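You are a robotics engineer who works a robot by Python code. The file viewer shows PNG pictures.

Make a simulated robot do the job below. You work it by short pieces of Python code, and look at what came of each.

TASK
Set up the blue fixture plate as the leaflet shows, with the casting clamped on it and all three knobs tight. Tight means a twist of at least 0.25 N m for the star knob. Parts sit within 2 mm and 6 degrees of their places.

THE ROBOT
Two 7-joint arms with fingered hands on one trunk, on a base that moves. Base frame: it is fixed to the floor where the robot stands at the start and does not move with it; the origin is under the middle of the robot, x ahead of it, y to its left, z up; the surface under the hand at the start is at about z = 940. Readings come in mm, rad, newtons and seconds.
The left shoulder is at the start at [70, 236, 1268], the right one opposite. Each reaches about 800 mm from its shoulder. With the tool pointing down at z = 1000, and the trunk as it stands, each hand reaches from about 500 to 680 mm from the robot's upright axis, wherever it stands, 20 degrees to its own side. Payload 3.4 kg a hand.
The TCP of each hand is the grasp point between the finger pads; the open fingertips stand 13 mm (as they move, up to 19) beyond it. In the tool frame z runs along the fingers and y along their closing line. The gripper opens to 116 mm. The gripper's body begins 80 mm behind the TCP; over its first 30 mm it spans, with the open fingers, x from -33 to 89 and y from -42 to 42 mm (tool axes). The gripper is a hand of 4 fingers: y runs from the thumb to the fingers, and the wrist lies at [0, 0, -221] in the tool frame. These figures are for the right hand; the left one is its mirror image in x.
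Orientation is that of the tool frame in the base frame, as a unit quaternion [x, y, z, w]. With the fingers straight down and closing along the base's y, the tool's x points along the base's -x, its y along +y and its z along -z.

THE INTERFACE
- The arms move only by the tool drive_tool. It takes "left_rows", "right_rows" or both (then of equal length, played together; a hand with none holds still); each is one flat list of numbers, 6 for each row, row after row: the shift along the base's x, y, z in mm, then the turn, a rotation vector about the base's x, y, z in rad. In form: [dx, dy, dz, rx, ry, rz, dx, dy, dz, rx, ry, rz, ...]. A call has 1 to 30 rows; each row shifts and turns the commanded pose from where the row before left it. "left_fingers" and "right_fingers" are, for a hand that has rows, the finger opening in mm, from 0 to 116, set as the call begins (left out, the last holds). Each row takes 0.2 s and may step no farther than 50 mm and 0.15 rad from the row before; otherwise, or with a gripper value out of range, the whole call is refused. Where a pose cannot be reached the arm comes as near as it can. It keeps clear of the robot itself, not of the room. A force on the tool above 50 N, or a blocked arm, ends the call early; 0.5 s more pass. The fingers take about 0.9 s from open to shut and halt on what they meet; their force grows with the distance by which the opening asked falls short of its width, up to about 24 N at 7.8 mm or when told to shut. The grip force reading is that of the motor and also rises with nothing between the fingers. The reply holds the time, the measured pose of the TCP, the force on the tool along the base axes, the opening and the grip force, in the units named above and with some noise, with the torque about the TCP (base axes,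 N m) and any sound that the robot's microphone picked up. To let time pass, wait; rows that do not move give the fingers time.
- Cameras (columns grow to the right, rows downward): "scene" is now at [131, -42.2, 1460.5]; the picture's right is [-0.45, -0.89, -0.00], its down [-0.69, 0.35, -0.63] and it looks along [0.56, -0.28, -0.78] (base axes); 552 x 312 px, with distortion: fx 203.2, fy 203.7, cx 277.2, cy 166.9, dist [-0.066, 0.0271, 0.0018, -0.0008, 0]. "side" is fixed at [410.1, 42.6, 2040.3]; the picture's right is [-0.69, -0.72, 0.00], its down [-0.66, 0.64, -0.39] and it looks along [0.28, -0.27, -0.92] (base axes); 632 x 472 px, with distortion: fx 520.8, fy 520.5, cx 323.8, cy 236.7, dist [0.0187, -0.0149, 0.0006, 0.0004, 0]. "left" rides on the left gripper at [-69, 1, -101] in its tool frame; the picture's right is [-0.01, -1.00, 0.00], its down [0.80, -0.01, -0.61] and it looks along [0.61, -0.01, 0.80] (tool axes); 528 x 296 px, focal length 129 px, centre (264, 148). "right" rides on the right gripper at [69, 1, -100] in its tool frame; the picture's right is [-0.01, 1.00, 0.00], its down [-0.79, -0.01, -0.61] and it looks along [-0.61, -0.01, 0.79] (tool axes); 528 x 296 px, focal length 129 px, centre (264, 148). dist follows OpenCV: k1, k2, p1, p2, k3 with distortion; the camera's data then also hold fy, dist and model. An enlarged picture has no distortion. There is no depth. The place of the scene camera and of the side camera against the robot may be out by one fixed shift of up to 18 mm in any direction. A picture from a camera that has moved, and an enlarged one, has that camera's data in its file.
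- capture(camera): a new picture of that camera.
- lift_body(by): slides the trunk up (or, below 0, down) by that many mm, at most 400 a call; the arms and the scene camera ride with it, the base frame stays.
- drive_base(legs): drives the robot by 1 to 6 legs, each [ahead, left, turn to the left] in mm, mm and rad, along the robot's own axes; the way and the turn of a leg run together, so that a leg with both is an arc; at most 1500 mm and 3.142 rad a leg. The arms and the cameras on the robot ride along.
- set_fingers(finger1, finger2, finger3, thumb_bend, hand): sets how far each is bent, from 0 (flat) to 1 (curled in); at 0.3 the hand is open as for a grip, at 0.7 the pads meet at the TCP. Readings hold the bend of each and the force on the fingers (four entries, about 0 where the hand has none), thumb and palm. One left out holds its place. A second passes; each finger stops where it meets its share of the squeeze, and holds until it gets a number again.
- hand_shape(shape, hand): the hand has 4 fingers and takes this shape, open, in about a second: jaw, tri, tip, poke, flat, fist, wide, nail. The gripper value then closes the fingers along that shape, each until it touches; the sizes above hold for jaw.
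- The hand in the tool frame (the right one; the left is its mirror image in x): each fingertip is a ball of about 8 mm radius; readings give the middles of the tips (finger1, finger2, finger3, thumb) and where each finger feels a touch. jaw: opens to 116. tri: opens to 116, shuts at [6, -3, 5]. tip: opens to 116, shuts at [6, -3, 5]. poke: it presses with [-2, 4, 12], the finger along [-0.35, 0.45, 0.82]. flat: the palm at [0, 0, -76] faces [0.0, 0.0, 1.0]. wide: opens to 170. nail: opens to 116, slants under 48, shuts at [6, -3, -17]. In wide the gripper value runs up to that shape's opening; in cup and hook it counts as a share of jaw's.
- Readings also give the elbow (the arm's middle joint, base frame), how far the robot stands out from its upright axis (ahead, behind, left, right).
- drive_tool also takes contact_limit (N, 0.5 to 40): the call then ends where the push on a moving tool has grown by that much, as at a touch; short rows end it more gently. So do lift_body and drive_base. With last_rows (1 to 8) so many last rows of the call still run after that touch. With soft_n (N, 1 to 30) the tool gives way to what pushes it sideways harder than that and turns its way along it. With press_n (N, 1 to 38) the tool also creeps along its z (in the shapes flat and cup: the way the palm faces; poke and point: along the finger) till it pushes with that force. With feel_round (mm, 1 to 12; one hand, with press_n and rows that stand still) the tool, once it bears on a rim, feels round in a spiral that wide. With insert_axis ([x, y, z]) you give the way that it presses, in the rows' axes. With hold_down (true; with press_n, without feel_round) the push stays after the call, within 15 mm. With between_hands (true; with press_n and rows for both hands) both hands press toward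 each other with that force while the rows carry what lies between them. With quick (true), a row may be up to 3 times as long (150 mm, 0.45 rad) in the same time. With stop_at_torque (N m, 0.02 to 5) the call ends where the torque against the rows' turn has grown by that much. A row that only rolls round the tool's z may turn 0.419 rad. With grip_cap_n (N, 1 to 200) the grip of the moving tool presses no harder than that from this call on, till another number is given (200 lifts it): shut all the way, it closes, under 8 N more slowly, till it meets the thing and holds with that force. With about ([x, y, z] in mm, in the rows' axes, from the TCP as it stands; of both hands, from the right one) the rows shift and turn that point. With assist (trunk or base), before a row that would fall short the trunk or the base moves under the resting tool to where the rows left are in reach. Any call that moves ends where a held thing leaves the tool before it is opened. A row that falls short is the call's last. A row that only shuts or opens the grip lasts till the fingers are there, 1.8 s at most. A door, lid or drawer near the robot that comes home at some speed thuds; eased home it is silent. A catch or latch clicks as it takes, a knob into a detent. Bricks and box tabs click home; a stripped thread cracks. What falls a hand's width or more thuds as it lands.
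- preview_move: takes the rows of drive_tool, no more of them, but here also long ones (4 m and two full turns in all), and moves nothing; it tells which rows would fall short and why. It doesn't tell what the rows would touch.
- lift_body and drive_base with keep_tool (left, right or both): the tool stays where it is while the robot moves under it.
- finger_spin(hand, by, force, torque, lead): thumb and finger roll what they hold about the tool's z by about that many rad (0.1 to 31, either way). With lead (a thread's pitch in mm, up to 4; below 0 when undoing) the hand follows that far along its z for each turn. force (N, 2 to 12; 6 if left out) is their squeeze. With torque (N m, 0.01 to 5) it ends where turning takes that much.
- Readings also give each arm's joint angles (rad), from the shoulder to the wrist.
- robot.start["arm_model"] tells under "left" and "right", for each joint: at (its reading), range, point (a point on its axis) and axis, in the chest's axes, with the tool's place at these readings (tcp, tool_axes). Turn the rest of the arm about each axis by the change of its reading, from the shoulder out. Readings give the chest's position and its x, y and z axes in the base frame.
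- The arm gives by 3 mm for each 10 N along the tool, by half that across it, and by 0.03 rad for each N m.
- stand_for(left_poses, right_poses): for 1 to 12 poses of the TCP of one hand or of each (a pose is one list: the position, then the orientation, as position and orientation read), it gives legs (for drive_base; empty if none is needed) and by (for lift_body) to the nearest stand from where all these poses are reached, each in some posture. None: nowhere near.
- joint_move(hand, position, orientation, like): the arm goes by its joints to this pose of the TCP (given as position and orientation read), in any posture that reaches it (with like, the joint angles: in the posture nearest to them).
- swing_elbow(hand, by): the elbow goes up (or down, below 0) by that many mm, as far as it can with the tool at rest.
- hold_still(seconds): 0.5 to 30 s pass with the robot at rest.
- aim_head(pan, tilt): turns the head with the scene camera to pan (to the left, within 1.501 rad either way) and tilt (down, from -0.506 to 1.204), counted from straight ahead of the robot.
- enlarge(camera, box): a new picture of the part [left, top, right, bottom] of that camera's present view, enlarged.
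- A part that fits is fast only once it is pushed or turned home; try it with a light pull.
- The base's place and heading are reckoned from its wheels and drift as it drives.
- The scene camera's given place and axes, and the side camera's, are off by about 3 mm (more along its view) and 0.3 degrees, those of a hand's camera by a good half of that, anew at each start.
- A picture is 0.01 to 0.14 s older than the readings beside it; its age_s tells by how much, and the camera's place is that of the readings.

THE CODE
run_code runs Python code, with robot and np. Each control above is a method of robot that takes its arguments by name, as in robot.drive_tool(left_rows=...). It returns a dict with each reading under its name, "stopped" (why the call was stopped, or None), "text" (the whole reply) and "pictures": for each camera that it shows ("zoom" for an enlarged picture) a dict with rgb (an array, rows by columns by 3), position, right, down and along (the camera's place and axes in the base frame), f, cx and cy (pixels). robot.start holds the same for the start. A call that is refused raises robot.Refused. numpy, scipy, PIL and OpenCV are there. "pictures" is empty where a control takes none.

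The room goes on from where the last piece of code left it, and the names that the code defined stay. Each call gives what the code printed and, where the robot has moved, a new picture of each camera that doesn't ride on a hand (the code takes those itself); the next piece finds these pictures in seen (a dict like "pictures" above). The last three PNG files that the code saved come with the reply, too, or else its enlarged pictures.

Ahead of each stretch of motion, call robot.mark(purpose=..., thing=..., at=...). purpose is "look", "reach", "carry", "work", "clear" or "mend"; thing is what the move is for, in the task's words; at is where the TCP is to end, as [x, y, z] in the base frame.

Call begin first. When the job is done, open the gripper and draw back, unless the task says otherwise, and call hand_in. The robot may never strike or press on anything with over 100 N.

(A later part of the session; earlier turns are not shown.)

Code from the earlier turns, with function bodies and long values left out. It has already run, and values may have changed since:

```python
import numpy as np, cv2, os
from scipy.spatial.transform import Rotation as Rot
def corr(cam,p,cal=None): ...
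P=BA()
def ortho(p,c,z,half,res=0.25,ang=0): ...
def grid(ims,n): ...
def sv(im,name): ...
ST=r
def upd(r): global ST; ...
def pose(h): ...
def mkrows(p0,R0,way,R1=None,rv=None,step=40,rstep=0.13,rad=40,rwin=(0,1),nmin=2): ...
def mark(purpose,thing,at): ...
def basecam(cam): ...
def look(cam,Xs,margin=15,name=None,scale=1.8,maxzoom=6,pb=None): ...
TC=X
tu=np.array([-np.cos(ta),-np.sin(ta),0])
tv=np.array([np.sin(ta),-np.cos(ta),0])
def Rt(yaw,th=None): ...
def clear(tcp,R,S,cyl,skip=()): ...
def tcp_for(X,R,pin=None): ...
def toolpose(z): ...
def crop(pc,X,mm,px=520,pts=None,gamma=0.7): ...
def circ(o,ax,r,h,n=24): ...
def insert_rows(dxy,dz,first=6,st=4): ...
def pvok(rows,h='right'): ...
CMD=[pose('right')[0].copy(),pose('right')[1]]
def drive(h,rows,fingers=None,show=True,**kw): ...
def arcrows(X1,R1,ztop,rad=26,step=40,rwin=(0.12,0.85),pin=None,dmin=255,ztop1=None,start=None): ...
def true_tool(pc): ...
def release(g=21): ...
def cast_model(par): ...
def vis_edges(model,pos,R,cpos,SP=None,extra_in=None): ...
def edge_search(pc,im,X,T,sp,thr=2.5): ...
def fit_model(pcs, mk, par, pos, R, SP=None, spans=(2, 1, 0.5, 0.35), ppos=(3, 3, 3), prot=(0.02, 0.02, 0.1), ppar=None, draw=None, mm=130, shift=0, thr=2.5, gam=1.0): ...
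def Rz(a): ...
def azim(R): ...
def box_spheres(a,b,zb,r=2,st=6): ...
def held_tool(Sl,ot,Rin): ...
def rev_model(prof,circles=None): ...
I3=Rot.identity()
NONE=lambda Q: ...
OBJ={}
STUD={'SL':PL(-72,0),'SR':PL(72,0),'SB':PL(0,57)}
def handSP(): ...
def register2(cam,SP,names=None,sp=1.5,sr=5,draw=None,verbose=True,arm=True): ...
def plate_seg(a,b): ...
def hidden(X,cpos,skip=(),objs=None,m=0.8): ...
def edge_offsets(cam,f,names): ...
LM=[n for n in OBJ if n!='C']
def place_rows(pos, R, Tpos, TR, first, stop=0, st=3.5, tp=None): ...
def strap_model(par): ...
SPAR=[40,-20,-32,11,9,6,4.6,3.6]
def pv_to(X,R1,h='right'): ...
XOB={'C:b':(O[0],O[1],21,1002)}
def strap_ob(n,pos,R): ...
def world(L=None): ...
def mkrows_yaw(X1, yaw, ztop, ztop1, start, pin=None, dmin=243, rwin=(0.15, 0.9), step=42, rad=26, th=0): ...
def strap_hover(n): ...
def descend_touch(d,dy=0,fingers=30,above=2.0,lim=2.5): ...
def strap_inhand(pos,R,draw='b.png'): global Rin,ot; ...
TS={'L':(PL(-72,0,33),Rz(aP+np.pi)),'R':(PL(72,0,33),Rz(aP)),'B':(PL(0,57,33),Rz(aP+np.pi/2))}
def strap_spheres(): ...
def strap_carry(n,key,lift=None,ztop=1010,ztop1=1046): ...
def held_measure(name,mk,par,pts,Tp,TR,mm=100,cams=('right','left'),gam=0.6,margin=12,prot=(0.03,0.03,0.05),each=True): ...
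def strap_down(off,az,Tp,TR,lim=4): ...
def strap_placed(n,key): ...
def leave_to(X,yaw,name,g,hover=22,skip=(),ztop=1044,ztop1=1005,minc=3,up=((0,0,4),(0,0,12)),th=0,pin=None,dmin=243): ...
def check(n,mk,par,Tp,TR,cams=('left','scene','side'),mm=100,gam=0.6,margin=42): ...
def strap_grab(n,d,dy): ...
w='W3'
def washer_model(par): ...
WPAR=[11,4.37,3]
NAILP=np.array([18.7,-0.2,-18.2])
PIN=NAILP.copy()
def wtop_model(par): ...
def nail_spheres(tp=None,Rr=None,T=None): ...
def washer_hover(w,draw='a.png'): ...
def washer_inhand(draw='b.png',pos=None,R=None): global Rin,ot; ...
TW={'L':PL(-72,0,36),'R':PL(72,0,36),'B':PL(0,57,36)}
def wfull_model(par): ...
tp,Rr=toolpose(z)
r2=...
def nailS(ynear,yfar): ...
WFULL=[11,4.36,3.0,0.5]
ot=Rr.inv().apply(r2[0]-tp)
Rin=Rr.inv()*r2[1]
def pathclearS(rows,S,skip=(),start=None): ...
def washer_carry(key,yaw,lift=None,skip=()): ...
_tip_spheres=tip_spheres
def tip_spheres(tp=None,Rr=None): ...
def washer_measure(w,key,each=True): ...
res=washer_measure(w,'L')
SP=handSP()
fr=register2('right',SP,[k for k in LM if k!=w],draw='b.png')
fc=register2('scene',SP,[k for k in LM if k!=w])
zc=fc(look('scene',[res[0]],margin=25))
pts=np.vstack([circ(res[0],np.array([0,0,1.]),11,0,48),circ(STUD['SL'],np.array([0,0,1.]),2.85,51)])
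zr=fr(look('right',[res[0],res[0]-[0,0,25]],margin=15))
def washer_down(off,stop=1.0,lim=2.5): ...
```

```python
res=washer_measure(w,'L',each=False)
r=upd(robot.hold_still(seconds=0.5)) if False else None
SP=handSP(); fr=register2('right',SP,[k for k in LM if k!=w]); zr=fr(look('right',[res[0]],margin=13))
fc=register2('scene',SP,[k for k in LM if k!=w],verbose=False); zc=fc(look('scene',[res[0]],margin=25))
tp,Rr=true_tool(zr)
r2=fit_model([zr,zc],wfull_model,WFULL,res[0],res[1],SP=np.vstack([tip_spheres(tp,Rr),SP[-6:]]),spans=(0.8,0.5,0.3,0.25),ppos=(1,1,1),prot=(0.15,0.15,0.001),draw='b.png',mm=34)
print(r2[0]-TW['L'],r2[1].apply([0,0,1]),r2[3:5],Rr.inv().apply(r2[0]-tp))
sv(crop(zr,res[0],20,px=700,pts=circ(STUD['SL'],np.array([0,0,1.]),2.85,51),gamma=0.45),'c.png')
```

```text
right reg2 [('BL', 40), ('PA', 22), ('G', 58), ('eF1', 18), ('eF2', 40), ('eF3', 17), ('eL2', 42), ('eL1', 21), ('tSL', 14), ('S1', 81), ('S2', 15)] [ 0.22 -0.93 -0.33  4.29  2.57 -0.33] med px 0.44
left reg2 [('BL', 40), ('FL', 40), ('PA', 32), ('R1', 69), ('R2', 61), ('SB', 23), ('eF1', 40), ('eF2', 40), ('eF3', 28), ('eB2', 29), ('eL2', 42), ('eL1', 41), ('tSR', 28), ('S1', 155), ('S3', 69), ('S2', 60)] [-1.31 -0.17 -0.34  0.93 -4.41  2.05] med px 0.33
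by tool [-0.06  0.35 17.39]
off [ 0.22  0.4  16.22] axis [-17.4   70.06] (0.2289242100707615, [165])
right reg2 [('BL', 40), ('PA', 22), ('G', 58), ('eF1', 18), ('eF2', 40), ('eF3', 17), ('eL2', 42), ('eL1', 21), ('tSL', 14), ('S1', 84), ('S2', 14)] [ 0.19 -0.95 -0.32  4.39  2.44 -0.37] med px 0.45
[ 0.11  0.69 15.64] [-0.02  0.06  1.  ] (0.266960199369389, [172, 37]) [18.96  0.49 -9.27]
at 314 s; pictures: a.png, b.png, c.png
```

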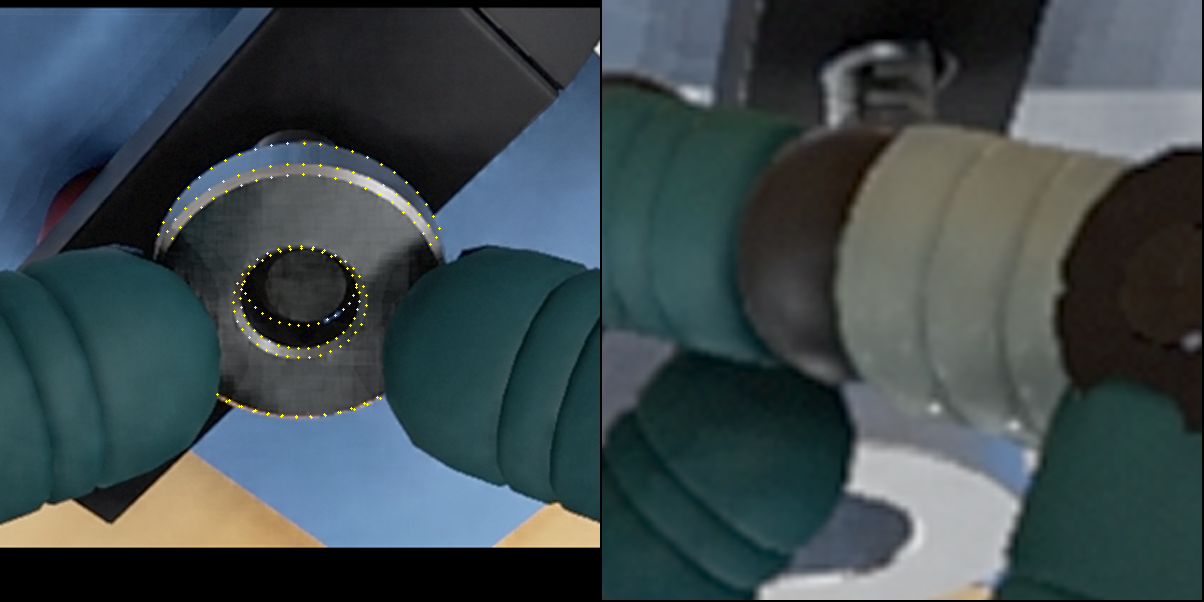

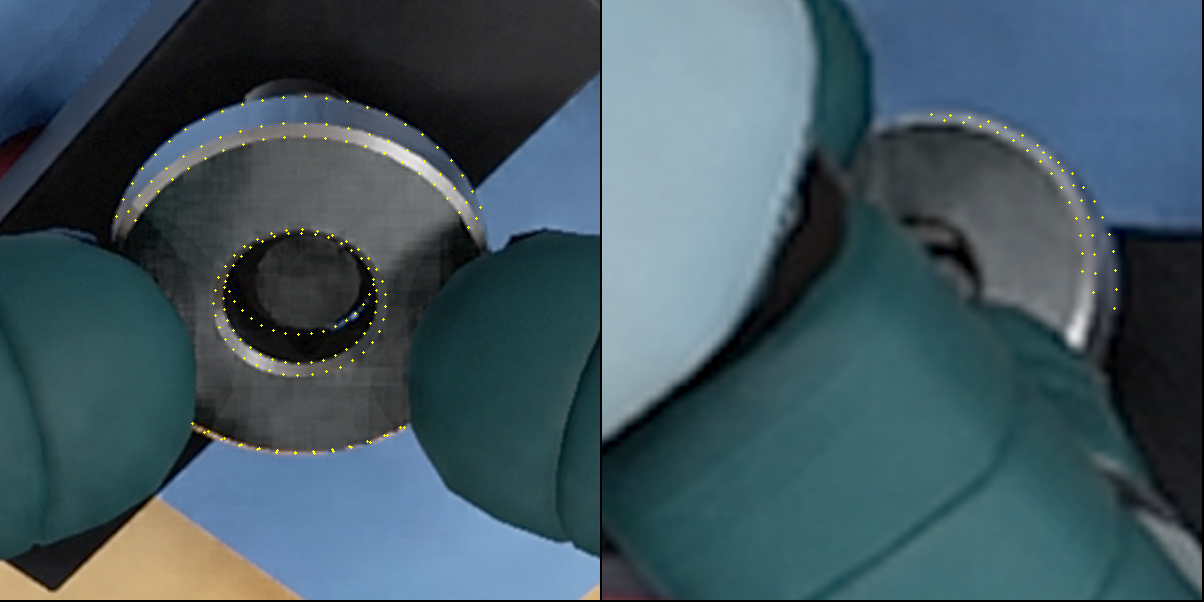

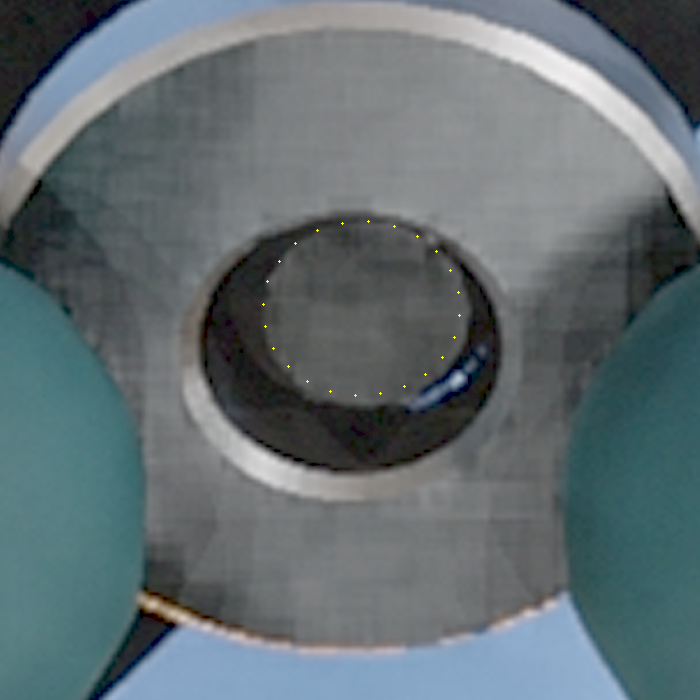

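```python
p0=pose('right')[0]
r=drive('right',[[-0.4,-0.6,-0.5,0,0,0],[0,0,-2,0,0,0],[0,0,-3,0,0,0],[0,0,-3,0,0,0],[0,0,-3,0,0,0],[0,0,-2,0,0,0]],contact_limit=3.5); print(pose('right')[0]-p0,ST.get('right_touch'))
tp,Rr=pose('right'); X=tp+Rr.apply(ot); sv(crop(corr('right',look('right',[X],margin=20)),X,50,px=600),'a.png')
```

```text
>> right joints allow a turn about the tool's z of: [1.92, -4.189]
t=315.3 right p=[496.  101.9 990.6] yaw=1.902 tilt=[ 0. -0.] F=[-1.7, -1.4, 0.8] T=[0.01, -0.02, -0.05] gap=5.9 grip=9.0 ff=[8.2, 0.0, 0.0, 0.0, 6.6, 0.0] stop=None
   meas-cmd [-0.3  0.5  0.1] [0. 0. 0.]
[ -0.7  -0.1 -13.4] [[20.2, 11.1, -9.6], None, None, [18.9, -10.7, -8.9]]
at 315 s; pictures: scene, side, a.png
```

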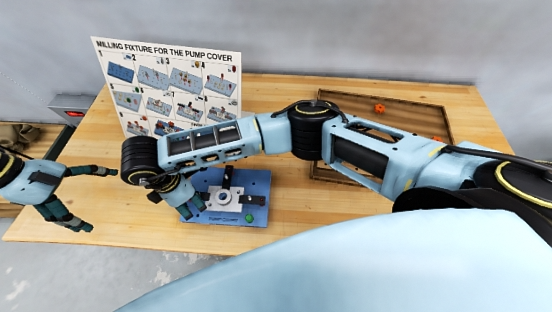

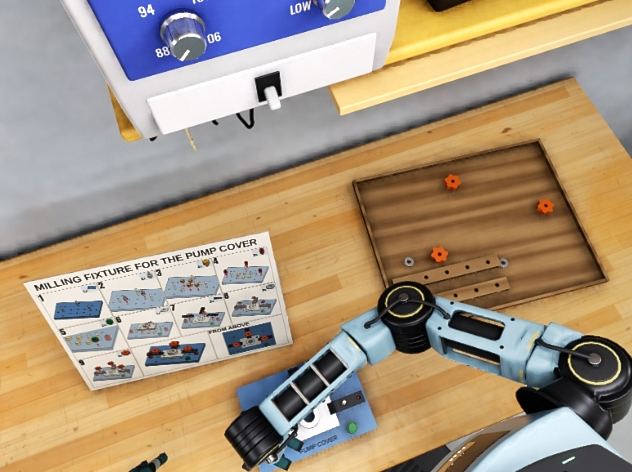

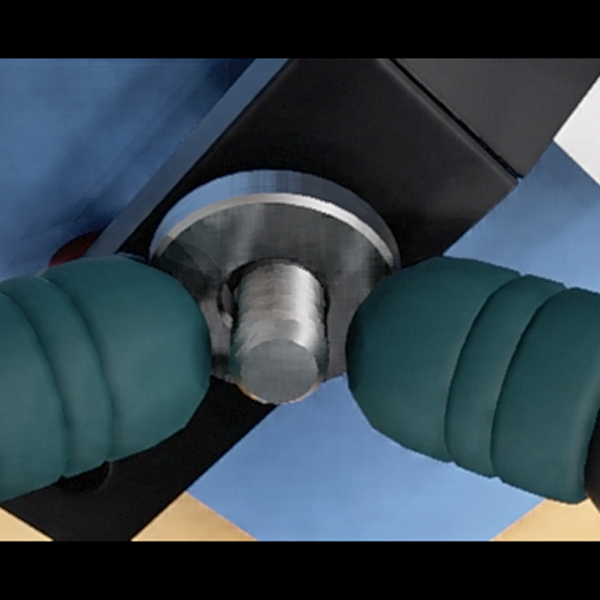

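```python
release(32)
zs=corr('side',look('side',[np.r_[P['W1'][:2],958],np.r_[P['W2'][:2],958],[380,-400,958]],margin=45))
c=np.array([475,-430,958.]); ang=1.053-np.pi/2
im=ortho(zs,c,958.0,(160,100),0.25,ang); 
ex=np.array([np.sin(ang),-np.cos(ang),0]); ey=np.array([-np.cos(ang),-np.sin(ang),0])
for a in range(-160,160,20):
    for b in range(-100,100,20): cv2.circle(im,(int((a+160)*4),int((b+100)*4)),2,(255,255,0) if a or b else (255,0,0),-1)
sv(im,'a.png'); print(ex,ey,[(n,round((P[n]-c)@ex,1),round((P[n]-c)@ey,1)) for n in('W1','W2','K1')],TC,tu,tv)
```

```text
>> right joints allow a turn about the tool's z of: [1.92, -4.189]
t=316.6 right p=[497.5 102.2 989.6] yaw=1.902 tilt=[ 0. -0.] F=[1.1, -0.5, 0.2] T=[0.0, 0.03, 0.04] gap=32.1 grip=0.1 ff=[0.0, 0.1, 0.0, 0.0, 0.0, 0.1] stop=None
   meas-cmd [ 1.2  0.8 -0.9] [0. 0. 0.]
None
[-0.49 -0.87  0.  ] [-0.87  0.49  0.  ] [('W1', np.float64(-92.7), np.float64(-46.4)), ('W2', np.float64(111.6), np.float64(7.1)), ('K1', np.float64(-25.2), np.float64(-41.4))] [ 464.18 -236.49  960.  ] [-0.49 -0.87  0.  ] [ 0.87 -0.49  0.  ]
at 317 s; pictures: scene, side, a.png
```

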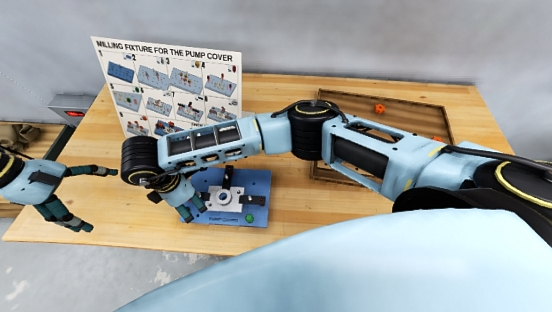

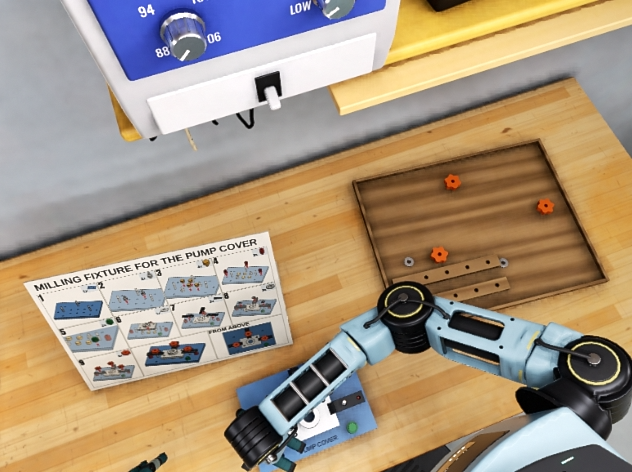

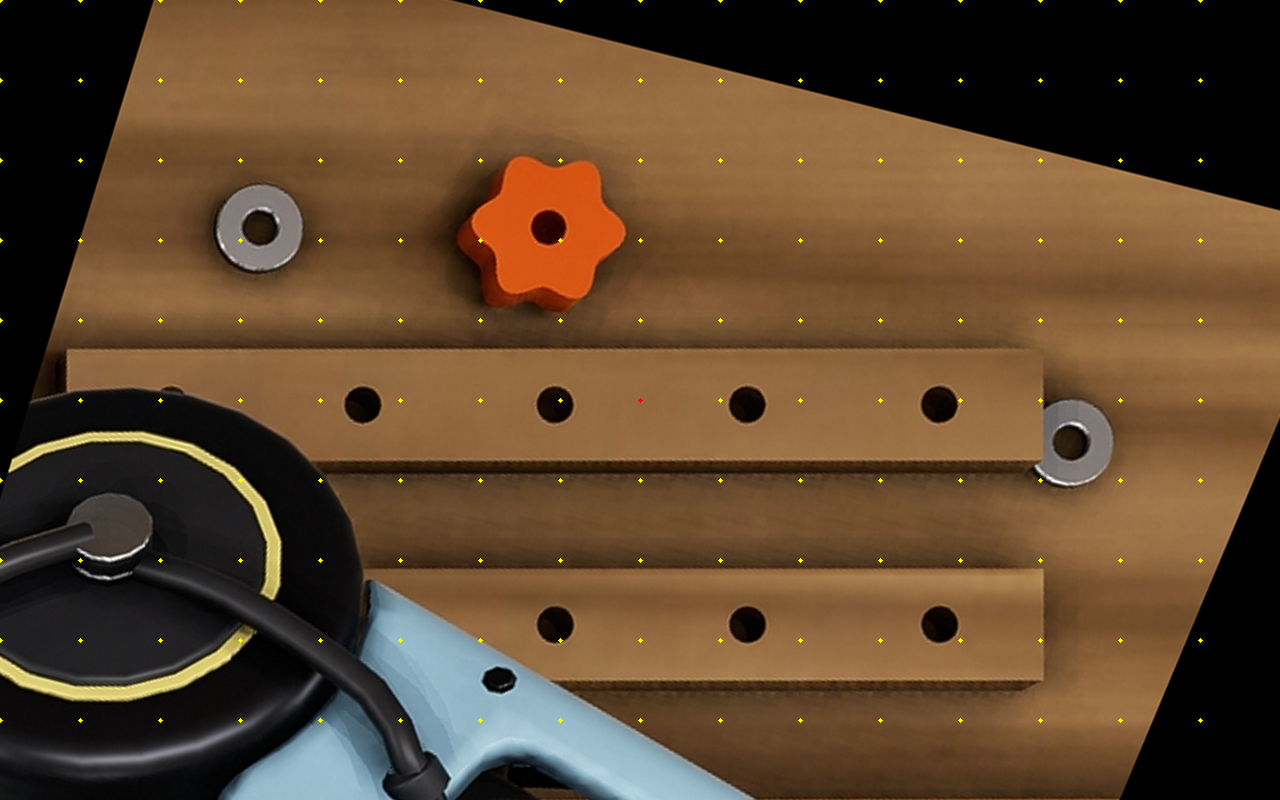

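```python
RC=c.copy(); REX,REY=ex.copy(),ey.copy()
for k,(b0,b1) in dict(rackB=(-12.8,15.2),rackF=(42.2,70.3)).items():
    pts=[(a,b) for a in np.linspace(-141.3,98.8,81) for b in(b0+2,b1-2)]+[(a,b) for a in(-141.3,98.8) for b in np.linspace(b0+2,b1-2,9)]
    for i,(a,b) in enumerate(pts): X=RC+a*REX+b*REY; XOB['%s:%d'%(k,i)]=(X[0],X[1],2.2,958.3)
    for i,a in enumerate(np.linspace(-131,89,23)): X=RC+a*REX+(b0+b1)/2*REY; XOB['%s:m%d'%(k,i)]=(X[0],X[1],12,958.3)
def washer_placed(w,key): OBJ[w]=(wfull_model(WFULL),TW[key].copy(),I3); XOB[w+':0']=(TW[key][0],TW[key][1],11,997.2)
washer_placed(w,'L')
NAILF=np.array([-19.1,0,-18.2]); Wd=world()
ys=np.arange(-1.2,4.5,0.2); print(ys.round(1))
for ww in('W1','W2'):
    for nm,pin in(('near',NAILP),('far',NAILF)):
        gs=((24,24),(13,5) if nm=='near' else (5,13))
        print(ww,nm,np.array([min(clear(tcp_for(P[ww]+[0,0,6.3],Rt(y,0),pin),Rt(y,0),nailS(*g),Wd)[0] for g in gs) for y in ys]).round(0).astype(int))
for k,s in(('R','SR'),('B','SB')):
    print(k,'far',np.array([min(clear(tcp_for(TW[k]+[0,0,3],Rt(y,0),np.array([-19.1,0,-11.])),Rt(y,0),nailS(*g),Wd,(s,))[0] for g in((5,13),(24,24))) for y in ys]).round(0).astype(int))
```

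```text
[-1.2 -1.  -0.8 -0.6 -0.4 -0.2 -0.   0.2  0.4  0.6  0.8  1.   1.2  1.4  1.6  1.8  2.   2.2  2.4  2.6  2.8  3.   3.2  3.4  3.6  3.8  4.   4.2  4.4]
W1 near [ -7  -2   1  -1   1   5   4   3   0  -2  -4  -4  -8 -10 -10 -10 -10 -10 -10 -10 -10 -12 -12 -12 -10  -9  -8  -4  -4]
W1 far [-12 -12 -12 -10 -10 -12 -11 -11 -10 -10  -8  -5  -4  -3  -9  -9  -6   0   0  -1   2   6   4   2  -1  -3  -4  -4  -8]
W2 near [-10 -11 -11 -12 -10  -9  -9 -10 -10 -10 -12 -12 -10 -10 -10  -9 -10 -12 -12 -11 -10  -9  -8  -5  -3  -2  -1   2  -1]
W2 far [-10 -11 -11 -12 -10  -9  -9  -6  -4  -1  -1   2   0  -4  -8 -10 -10 -12 -11 -11 -10  -9  -9 -11 -10 -11 -10 -12 -10]
R far [1 4 4 4 4 4 4 4 4 4 4 4 4 4 4 4 4 4 4 4 4 4 4 3 1 0 3 4 4]
B far [-5 -5 -5 -5 -5 -5 -5 -5 -5 -1  4  4  3  4  4  4  4  4  4  4  4  4  4  4  4  4  4  3  3]
at 317 s; pictures: none, as the robot has not moved
```

```python
def leave_to_n(X,yaw,name,S,hover=20,skip=(),ztop=1044,ztop1=1000,minc=3,up=((0,0,4),(0,0,12)),pin=None,fingers=None):
    up=np.hstack([np.array(up,float),np.zeros((len(up),3))]); st=(CMD[0]+up[:,:3].sum(0),CMD[1])
    rows=np.vstack([mkrows_yaw(X+[0,0,hover],yaw,ztop,ztop1,st,rad=20,pin=pin),np.zeros((1,6))])
    c=pathclearS(rows,S,skip,st); rows=np.vstack([up,rows]); ok=pvok(rows); print('clear',c,ok,len(rows))
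    assert ok and c[0]>minc
    mark('reach',name,tcp_for(X,Rt(yaw,0),pin)); return drive('right',rows,fingers=fingers)
wprev=w; w='W1'; CUR=w
leave_to_n(P[w]+[0,0,6.3],-0.15,'washer',nailS(24,24))
check(wprev,wfull_model,WFULL,TW['L'],I3,mm=44,gam=1.0,margin=20)
d=washer_hover(w,draw='b.png')
```

```text
arc rows 23 bow 0 wrist d 363.0 479.0
clear (np.float64(10.2), 'leaflet', 8) True 26
  >> right joints allow a turn about the tool's z of: [0.698, -5.236]
t=322.9 right p=[ 580.5 -374.8  958.1] yaw=-0.150 tilt=[-2.29 -3.84] F=[0.4, -0.3, 0.1] T=[0.0, 0.02, 0.02] gap=32.1 grip=0.0 ff=[0.0, 0.0, 0.0, 0.0, 0.1, 0.0] stop=None
   meas-cmd [0.79 0.2  0.47] [-3.84  2.29 -0.17]
W3 off [0.34 0.32 0.79] az 0.04227596605656858 axis [-8.67 17.51] (0.43795331186407943, [128, 121, 153])
W1 off map [0.03 0.17 0.59] (0.19781142134437907, [96]) delta [ -0.57  -0.63 -21.24] tool z [  -3.     -1.14 -999.99]
at 323 s; pictures: scene, side, a.png, b.png
```

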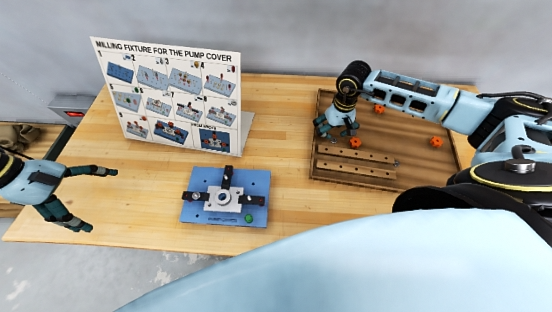

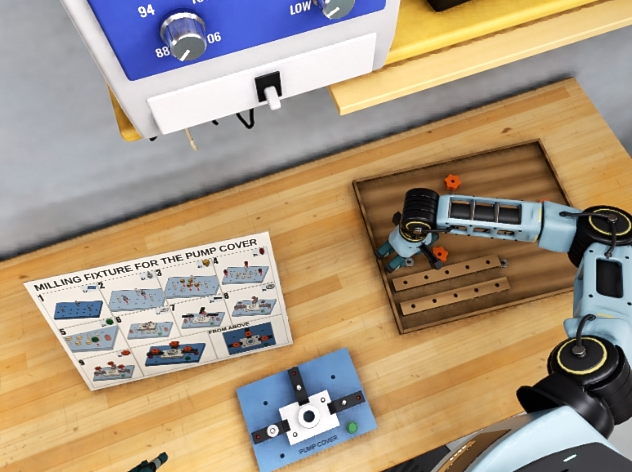

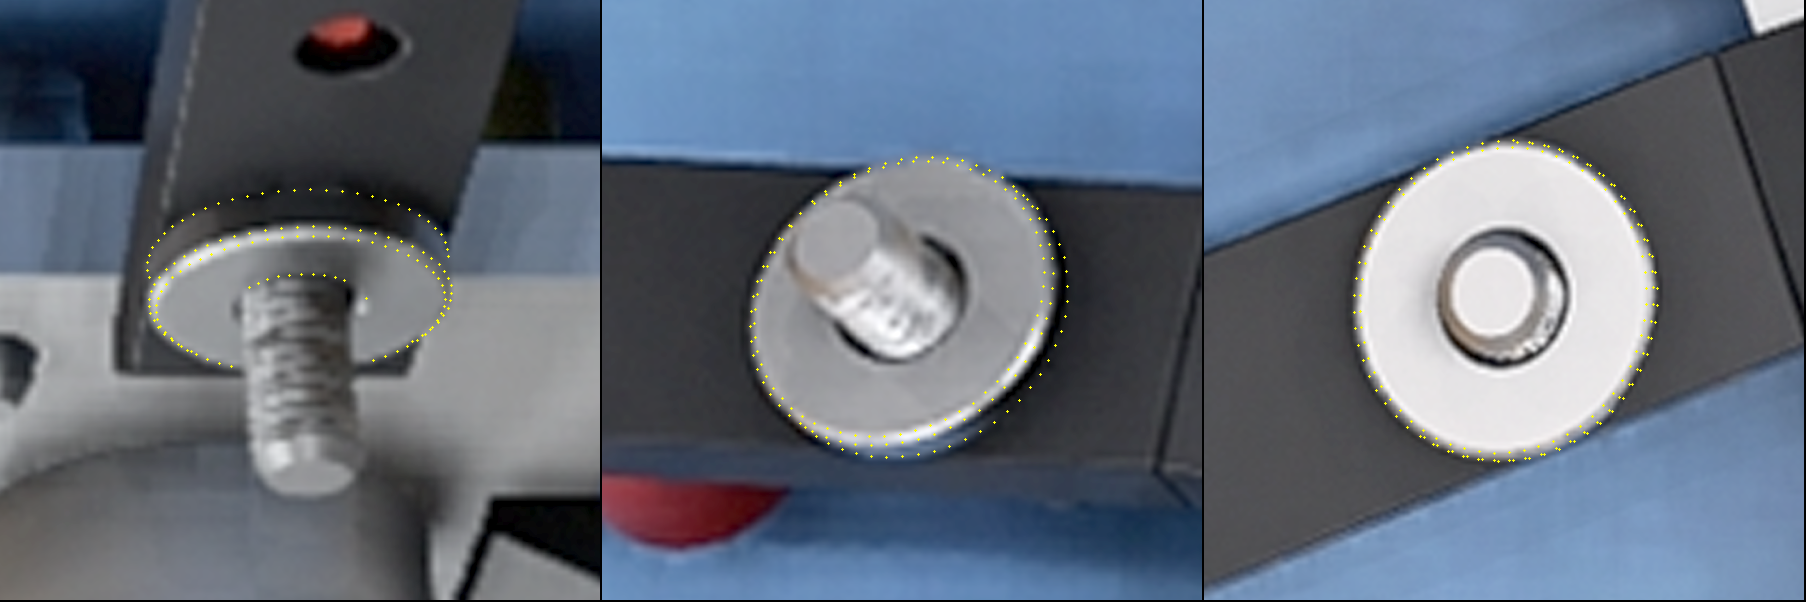

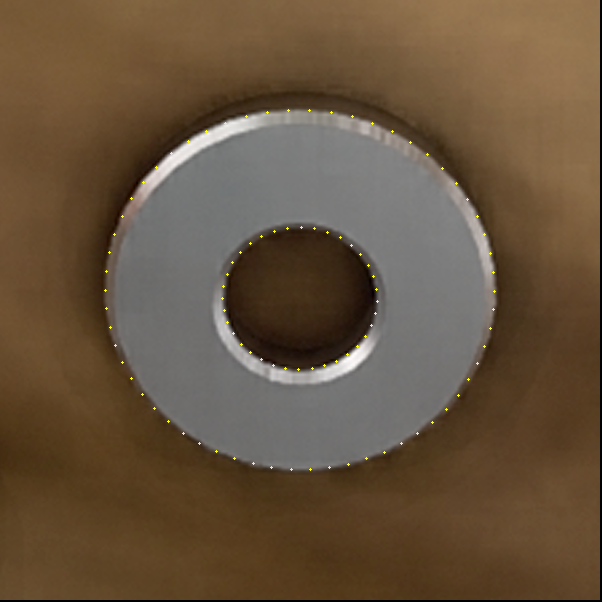

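```python
def washer_inhand(draw='b.png'):
    global ot,Rin
    tp,Rr=pose('right'); pos=tp+Rr.apply(PIN+[0.3,0.5,7])
    z=look('right',[pos],margin=18); pc=corr('right',z); tp,Rr=toolpose(z); pos=tp+Rr.apply(PIN+[0.3,0.5,7]); SPn=nail_spheres(tp,Rr)
    res=fit_model([pc],wtop_model,WPAR,pos,I3,SP=SPn,spans=(2,1,0.5,0.3),ppos=(2,2,0.5),prot=(0.01,0.01,0.001))
    res=fit_model([pc],wfull_model,WFULL,res[0],I3,SP=SPn,spans=(0.5,0.3,0.25,0.2),ppos=(1,1,1),prot=(0.05,0.05,0.001),draw=draw,mm=40)
    ot=Rr.inv().apply(res[0]-tp); Rin=Rr.inv()*res[1]
    print('washer',res[0],'axis',res[1].apply([0,0,1])*1000,'in tool',ot,res[3:5]); return res
def washer_grab(d):
    dd=d+[0,0,1.2]; drive('right',mkrows(np.zeros(3),Rot.identity(),[dd*[1,1,0.45],dd],step=8,rad=6),show=False)
    drive('right',np.zeros((3,6)),press_n=3); print(ST.get('right_touch'))
    drive('right',np.zeros((7,6)),fingers=0,grip_cap_n=9,press_n=3); print(ST.get('right_touch'),ST['right_fingertips'])
    return washer_inhand()
res=washer_grab(d)
```

```text
>> right joints allow a turn about the tool's z of: [0.698, -5.236]
   meas-cmd [1.17 1.43 0.72] [-3.69  4.29 -0.17]
  >> right joints allow a turn about the tool's z of: [0.698, -5.236]
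t=325.3 right p=[ 580.3 -374.1  938.1] yaw=-0.150 tilt=[-2.29 -3.84] F=[0.1, -0.2, 3.7] T=[0.05, -0.02, 0.03] gap=31.7 grip=0.0 ff=[0.7, 2.0, 0.0, 0.0, 0.2, 0.1] stop=None
   (resync)
[[17.8, 21.9, -7.9], [-19.1, 21.7, -8.2], None, None]
  >> right joints allow a turn about the tool's z of: [0.698, -5.236]
t=327.4 right p=[ 578.8 -374.   935.9] yaw=-0.150 tilt=[-2.29 -3.84] F=[0.7, -1.1, 5.0] T=[-0.01, 0.1, 0.06] gap=9.6 grip=6.9 ff=[3.0, 0.0, 0.0, 0.0, 4.3, 0.0] stop=None
   (resync)
[[18.0, 11.6, -11.6], None, None, [18.9, -9.9, -11.4]] [[18.8, 14.0, -18.6], [-19.8, 7.1, -19.2], [-19.2, -5.9, -19.0], [19.1, -13.3, -18.3]]
washer [ 560.87 -370.77  950.4 ] axis [  6.78  -1.42 999.98] in tool [ 18.98   0.82 -12.31] (0.17625664705888125, [159])
at 327 s; pictures: scene, side, b.png
```

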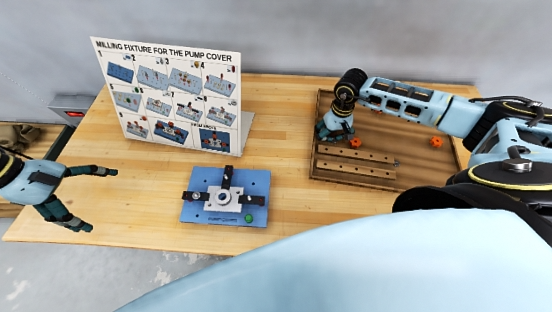

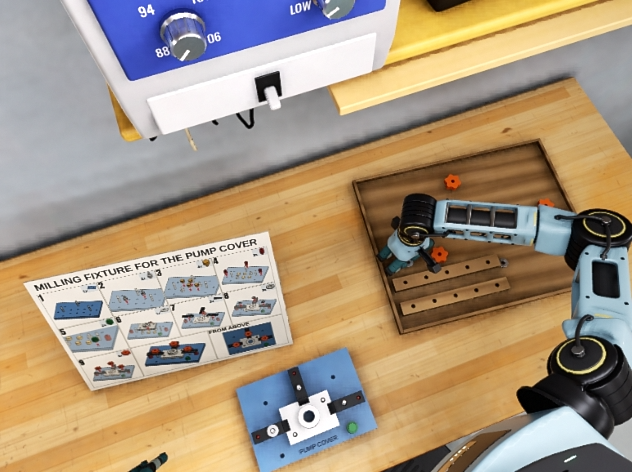

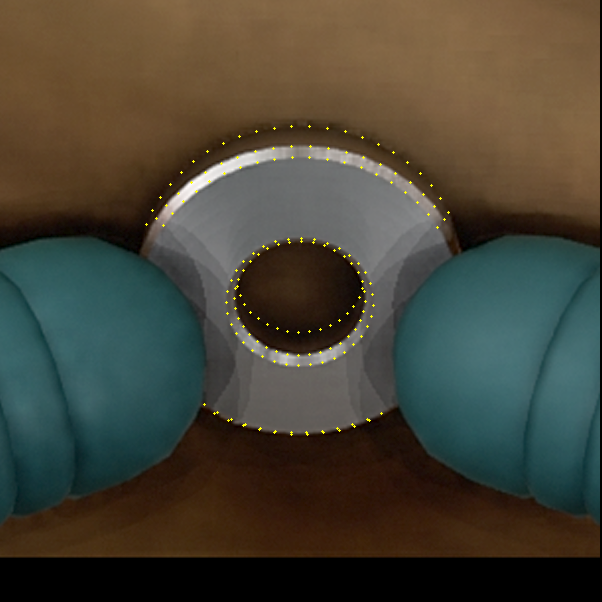

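```python
drive('right',np.zeros((3,6)),press_n=3); print(ST.get('right_touch'),ST['right_fingertips'])
ff=ST['right_finger forces']
if min(ff[0],ff[4])>5.5:
    mark('carry','washer',TW['R']+[0,0,-11])
    drive('right',[[0,0,3,0,0,0],[0,0,6,0,0,0],[0,0,7,0,0,0]]); print(ST.get('right_touch'),ST['right_fingertips'])
res=washer_inhand()
```

```text
>> right joints allow a turn about the tool's z of: [0.698, -5.236]
t=328.3 right p=[ 578.7 -374.8  937.6] yaw=-0.150 tilt=[-4.29 -3.69] F=[0.6, -0.1, 3.1] T=[0.0, 0.01, 0.0] gap=8.0 grip=9.4 ff=[7.2, 0.1, 0.1, 0.0, 6.8, 0.1] stop=None
   (resync)
[[18.5, 12.3, -11.2], None, None, [20.3, -9.2, -11.1]] [[18.8, 14.0, -18.6], [-18.9, 6.0, -16.8], [-19.0, -5.0, -18.8], [19.1, -13.3, -18.3]]
  >> right joints allow a turn about the tool's z of: [0.698, -5.236]
t=329.4 right p=[ 578.5 -375.   952.5] yaw=-0.150 tilt=[-2.29 -3.84] F=[0.1, 0.1, 0.2] T=[0.01, 0.0, 0.03] gap=7.8 grip=8.8 ff=[6.1, 0.0, 0.1, 0.0, 5.9, 0.1] stop=None
   meas-cmd [-0.2 -0.2 -1.1] [-0.15 -1.99  0.  ]
[[17.2, 12.2, -9.6], None, None, [21.2, -10.3, -10.9]] [[19.3, 14.7, -18.0], [-18.9, 6.0, -16.8], [-19.0, -5.0, -18.8], [19.1, -13.3, -18.3]]
washer [ 561.51 -370.6   963.53] axis [ 16.38  23.34 999.59] in tool [ 19.02   1.08 -11.27] (0.14235345269687766, [173])
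at 329 s; pictures: scene, side, b.png
```

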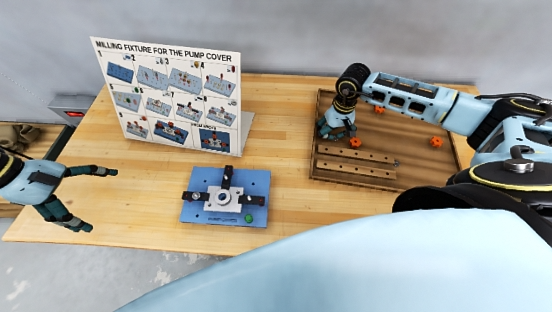

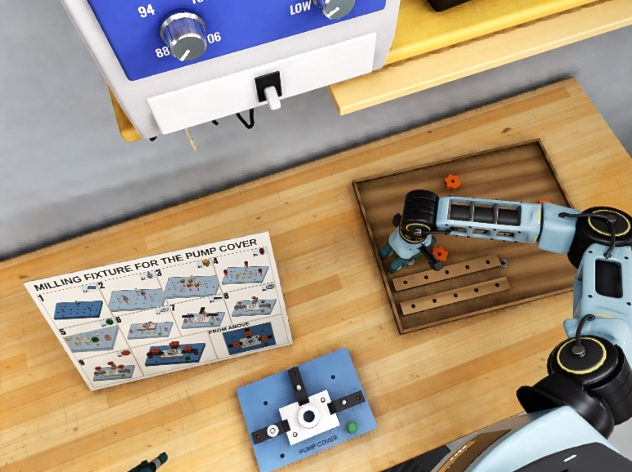

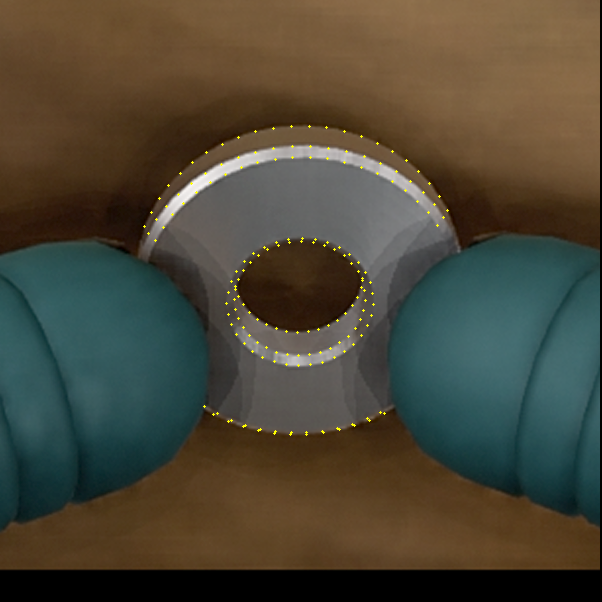

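```python
def washer_measure(w,key,cams=('right','scene')):
    tp,Rr=toolpose(basecam('right')); pos,R=tp+Rr.apply(ot),Rr*Rin; OBJ[w]=(wfull_model(WFULL),pos,R)
    SP=handSP(); LMs=[k for k in LM if k!=w]; pcs=[]
    for cam in cams:
        f=register2(cam,SP,LMs); pcs.append(f(look(cam,[pos,pos-[0,0,10]],margin=15)))
    tp,Rr=true_tool(pcs[0]); pos,R=tp+Rr.apply(ot),Rr*Rin; SP2=np.vstack([tip_spheres(tp,Rr),SP[-6:]]); print('by tool',pos-TW[key])
    for q in [[pcs[0]],pcs]:
        res=fit_model(q,wfull_model,WFULL,pos,R,SP=SP2,spans=(0.8,0.5,0.3,0.25),ppos=(1,1,1),prot=(0.05,0.05,0.001),draw='a.png' if len(q)>1 else None,mm=44)
        print('off',res[0]-TW[key],'axis',res[1].apply([0,0,1])[:2]*1000,res[3:5])
    sv(crop(pcs[0],res[0],24,px=600,pts=circ(STUD['S'+key],np.array([0,0,1.]),2.85,51),gamma=0.5),'c.png')
    return res
washer_carry('R',1.2)
res=washer_measure(w,'R',cams=('right','scene','left'))
```

```text
arc rows 16 bow 0 wrist d 323.0 400.0
clear (np.float64(5.1), 'SR', 16) (np.float64(23.6), 'rackB:34', 0) True 18
  >> right joints allow a turn about the tool's z of: [1.222, -5.061]
t=333.9 right p=[ 453.7  -31.9 1007.9] yaw=1.197 tilt=[-3.91  2.18] F=[-1.2, -0.2, -0.8] T=[-0.01, 0.01, -0.01] gap=6.7 grip=8.7 ff=[6.9, 0.0, 0.0, 0.0, 7.0, 0.0] stop=None
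   meas-cmd [ 0.34 -0.31 -0.43] [ 2.17  3.91 -3.46]
[[18.6, 11.6, -9.9], None, None, [18.7, -9.7, -9.0]]
right reg2 [('BR', 40), ('R3', 18), ('G', 146), ('eF2', 13), ('eF3', 39), ('eR1', 41), ('eR2', 41), ('eB3', 40), ('S3', 136), ('S2', 81)] [ 1.58 -0.88  0.8   2.56  7.84  1.01] med px 0.37
scene reg2 [('BL', 40), ('FL', 40), ('PA', 21), ('R1', 44), ('R3', 37), ('G', 109), ('eF1', 40), ('eF2', 40), ('eF3', 40), ('eR1', 41), ('eR2', 30), ('eB3', 28), ('eL2', 40), ('eL1', 29), ('tSL', 28), ('S1', 203), ('S3', 150)] [-0.22 -0.18 -0.61 -0.63 -0.69  1.82] med px 0.27
left reg2 [('BL', 40), ('FL', 40), ('PA', 49), ('R1', 69), ('R2', 65), ('G', 144), ('SB', 36), ('eF1', 40), ('eF2', 40), ('eF3', 40), ('eR1', 18), ('eR2', 27), ('eB2', 29), ('eL2', 42), ('eL1', 41), ('tSL', 27), ('tSB', 24), ('S1', 183), ('S3', 138), ('S2', 203)] [-2.3   0.39 -1.58 -3.69 -1.33  2.13] med px 0.30
by tool [ 1.43  0.03 22.42]
off [ 2.02 -0.27 21.51] axis [55.72  8.37] (0.18030667014611884, [173])
off [ 2.02 -0.27 21.51] axis [54.53  8.02] (0.22867086653526347, [172, 55, 1])
at 334 s; pictures: scene, side, a.png, c.png
```

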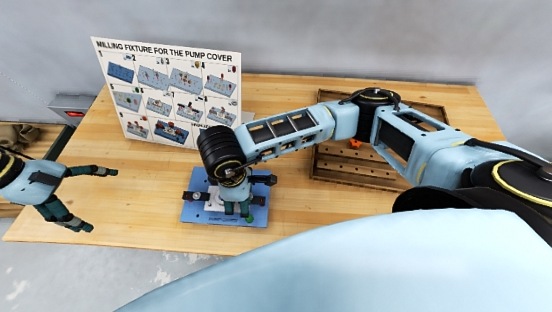

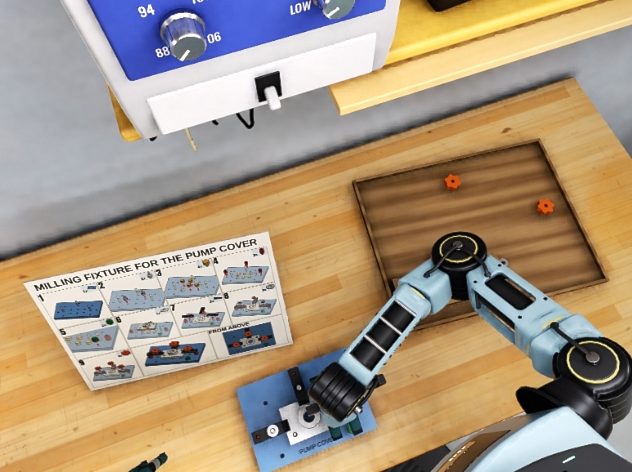

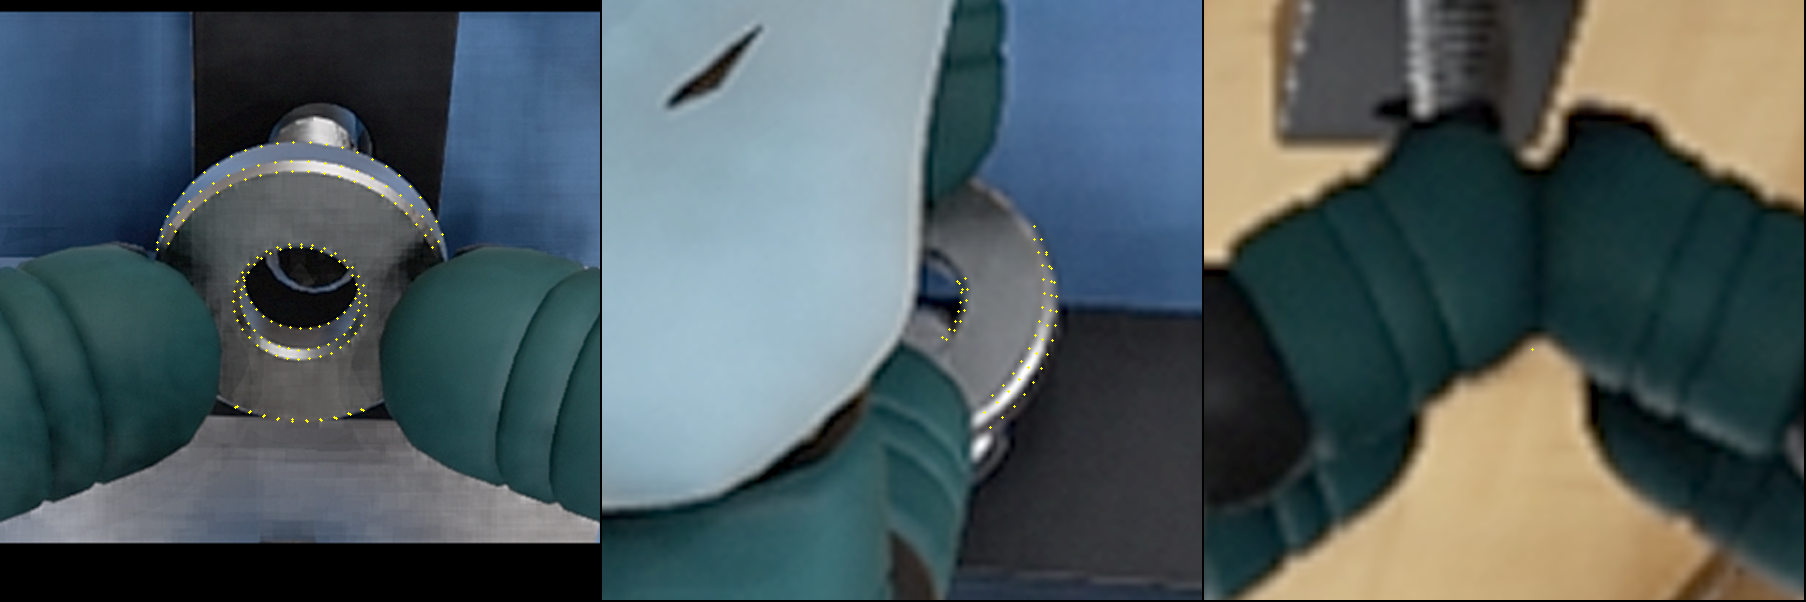

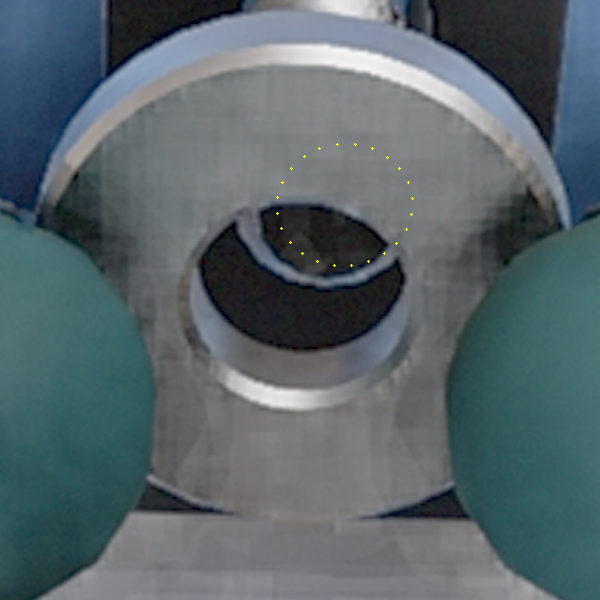

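```python
LM=[k for k in LM if k not in('S1','S2','S3')]
for nn_,o_ in dict(S1=[0.64,0.25,0.5],S3=[-0.68,-0.13,0.4],S2=[-0.17,-0.16,0.5]).items():
    key=dict(S1='L',S3='R',S2='B')[nn_]; OBJ[nn_]=(strap_model(SPAR),TS[key][0]+o_,TS[key][1])
res=washer_measure(w,'R')
```

```text
right reg2 [('BR', 40), ('R3', 25), ('G', 145), ('eF2', 13), ('eF3', 39), ('eR1', 40), ('eR2', 41), ('eB3', 40)] [ 0.62 -1.22  0.6   5.4   2.23  0.01] med px 0.33
scene reg2 [('BL', 40), ('FL', 40), ('PA', 21), ('R1', 41), ('R3', 36), ('G', 109), ('eF1', 40), ('eF2', 40), ('eF3', 40), ('eR1', 41), ('eR2', 30), ('eB3', 28), ('eL2', 39), ('eL1', 30), ('tSL', 27)] [-0.43 -0.02 -0.75 -0.53 -1.01  1.03] med px 0.22
by tool [ 1.02 -0.07 22.45]
off [ 1.61 -0.39 21.57] axis [51.04  5.99] (0.15250956610011868, [172])
off [ 1.63 -0.34 21.47] axis [49.56  3.92] (0.22288426843439613, [171, 52])
at 334 s; pictures: a.png, c.png
```

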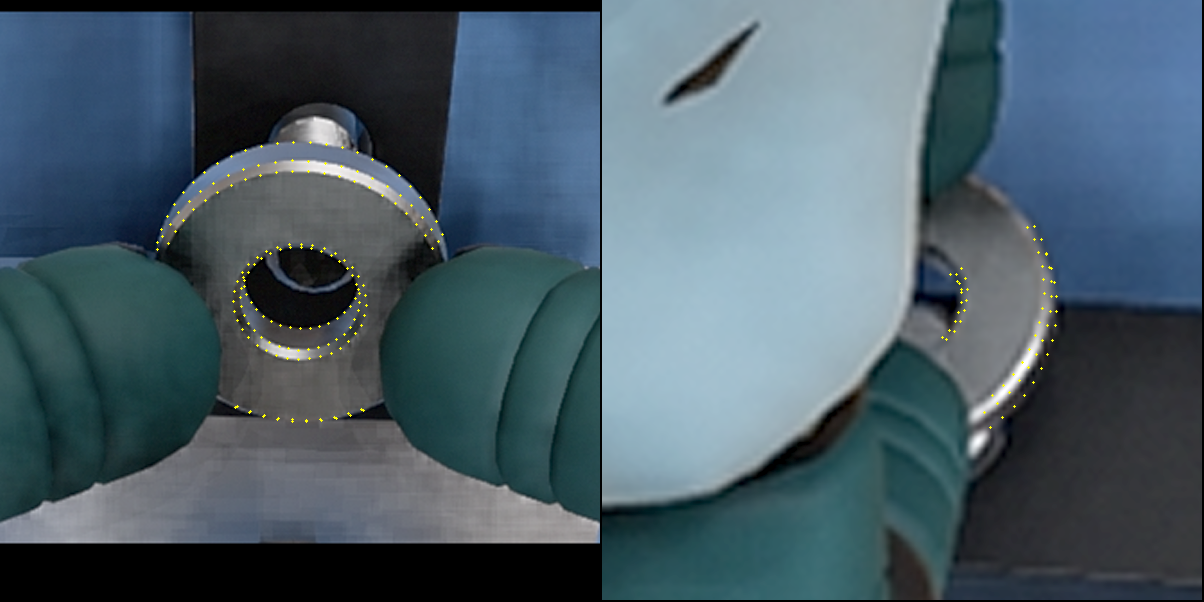

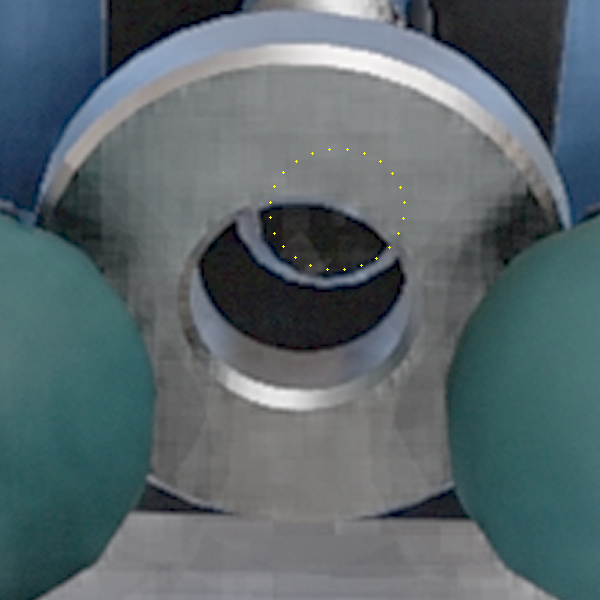

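```python
r=washer_down([1.05,-0.2,21.5],stop=2.0,lim=4)
```

```text
>> right joints allow a turn about the tool's z of: [1.222, -5.061]
t=336.1 right p=[452.2 -29.8 988. ] yaw=1.197 tilt=[-3.91  2.18] F=[-1.8, -1.4, 0.5] T=[0.01, -0.02, -0.01] gap=6.5 grip=8.9 ff=[7.7, 0.1, 0.0, 0.0, 6.6, 0.0] stop=None
   meas-cmd [-0.11  1.59 -0.83] [ 2.17  3.91 -3.46]
moved [ -1.5   2.1 -19.9] asked [ -1.05   0.2  -19.5 ] [[18.7, 11.3, -9.9], None, None, [18.7, -9.9, -9.0]]
at 336 s; pictures: scene, side, a.png
```

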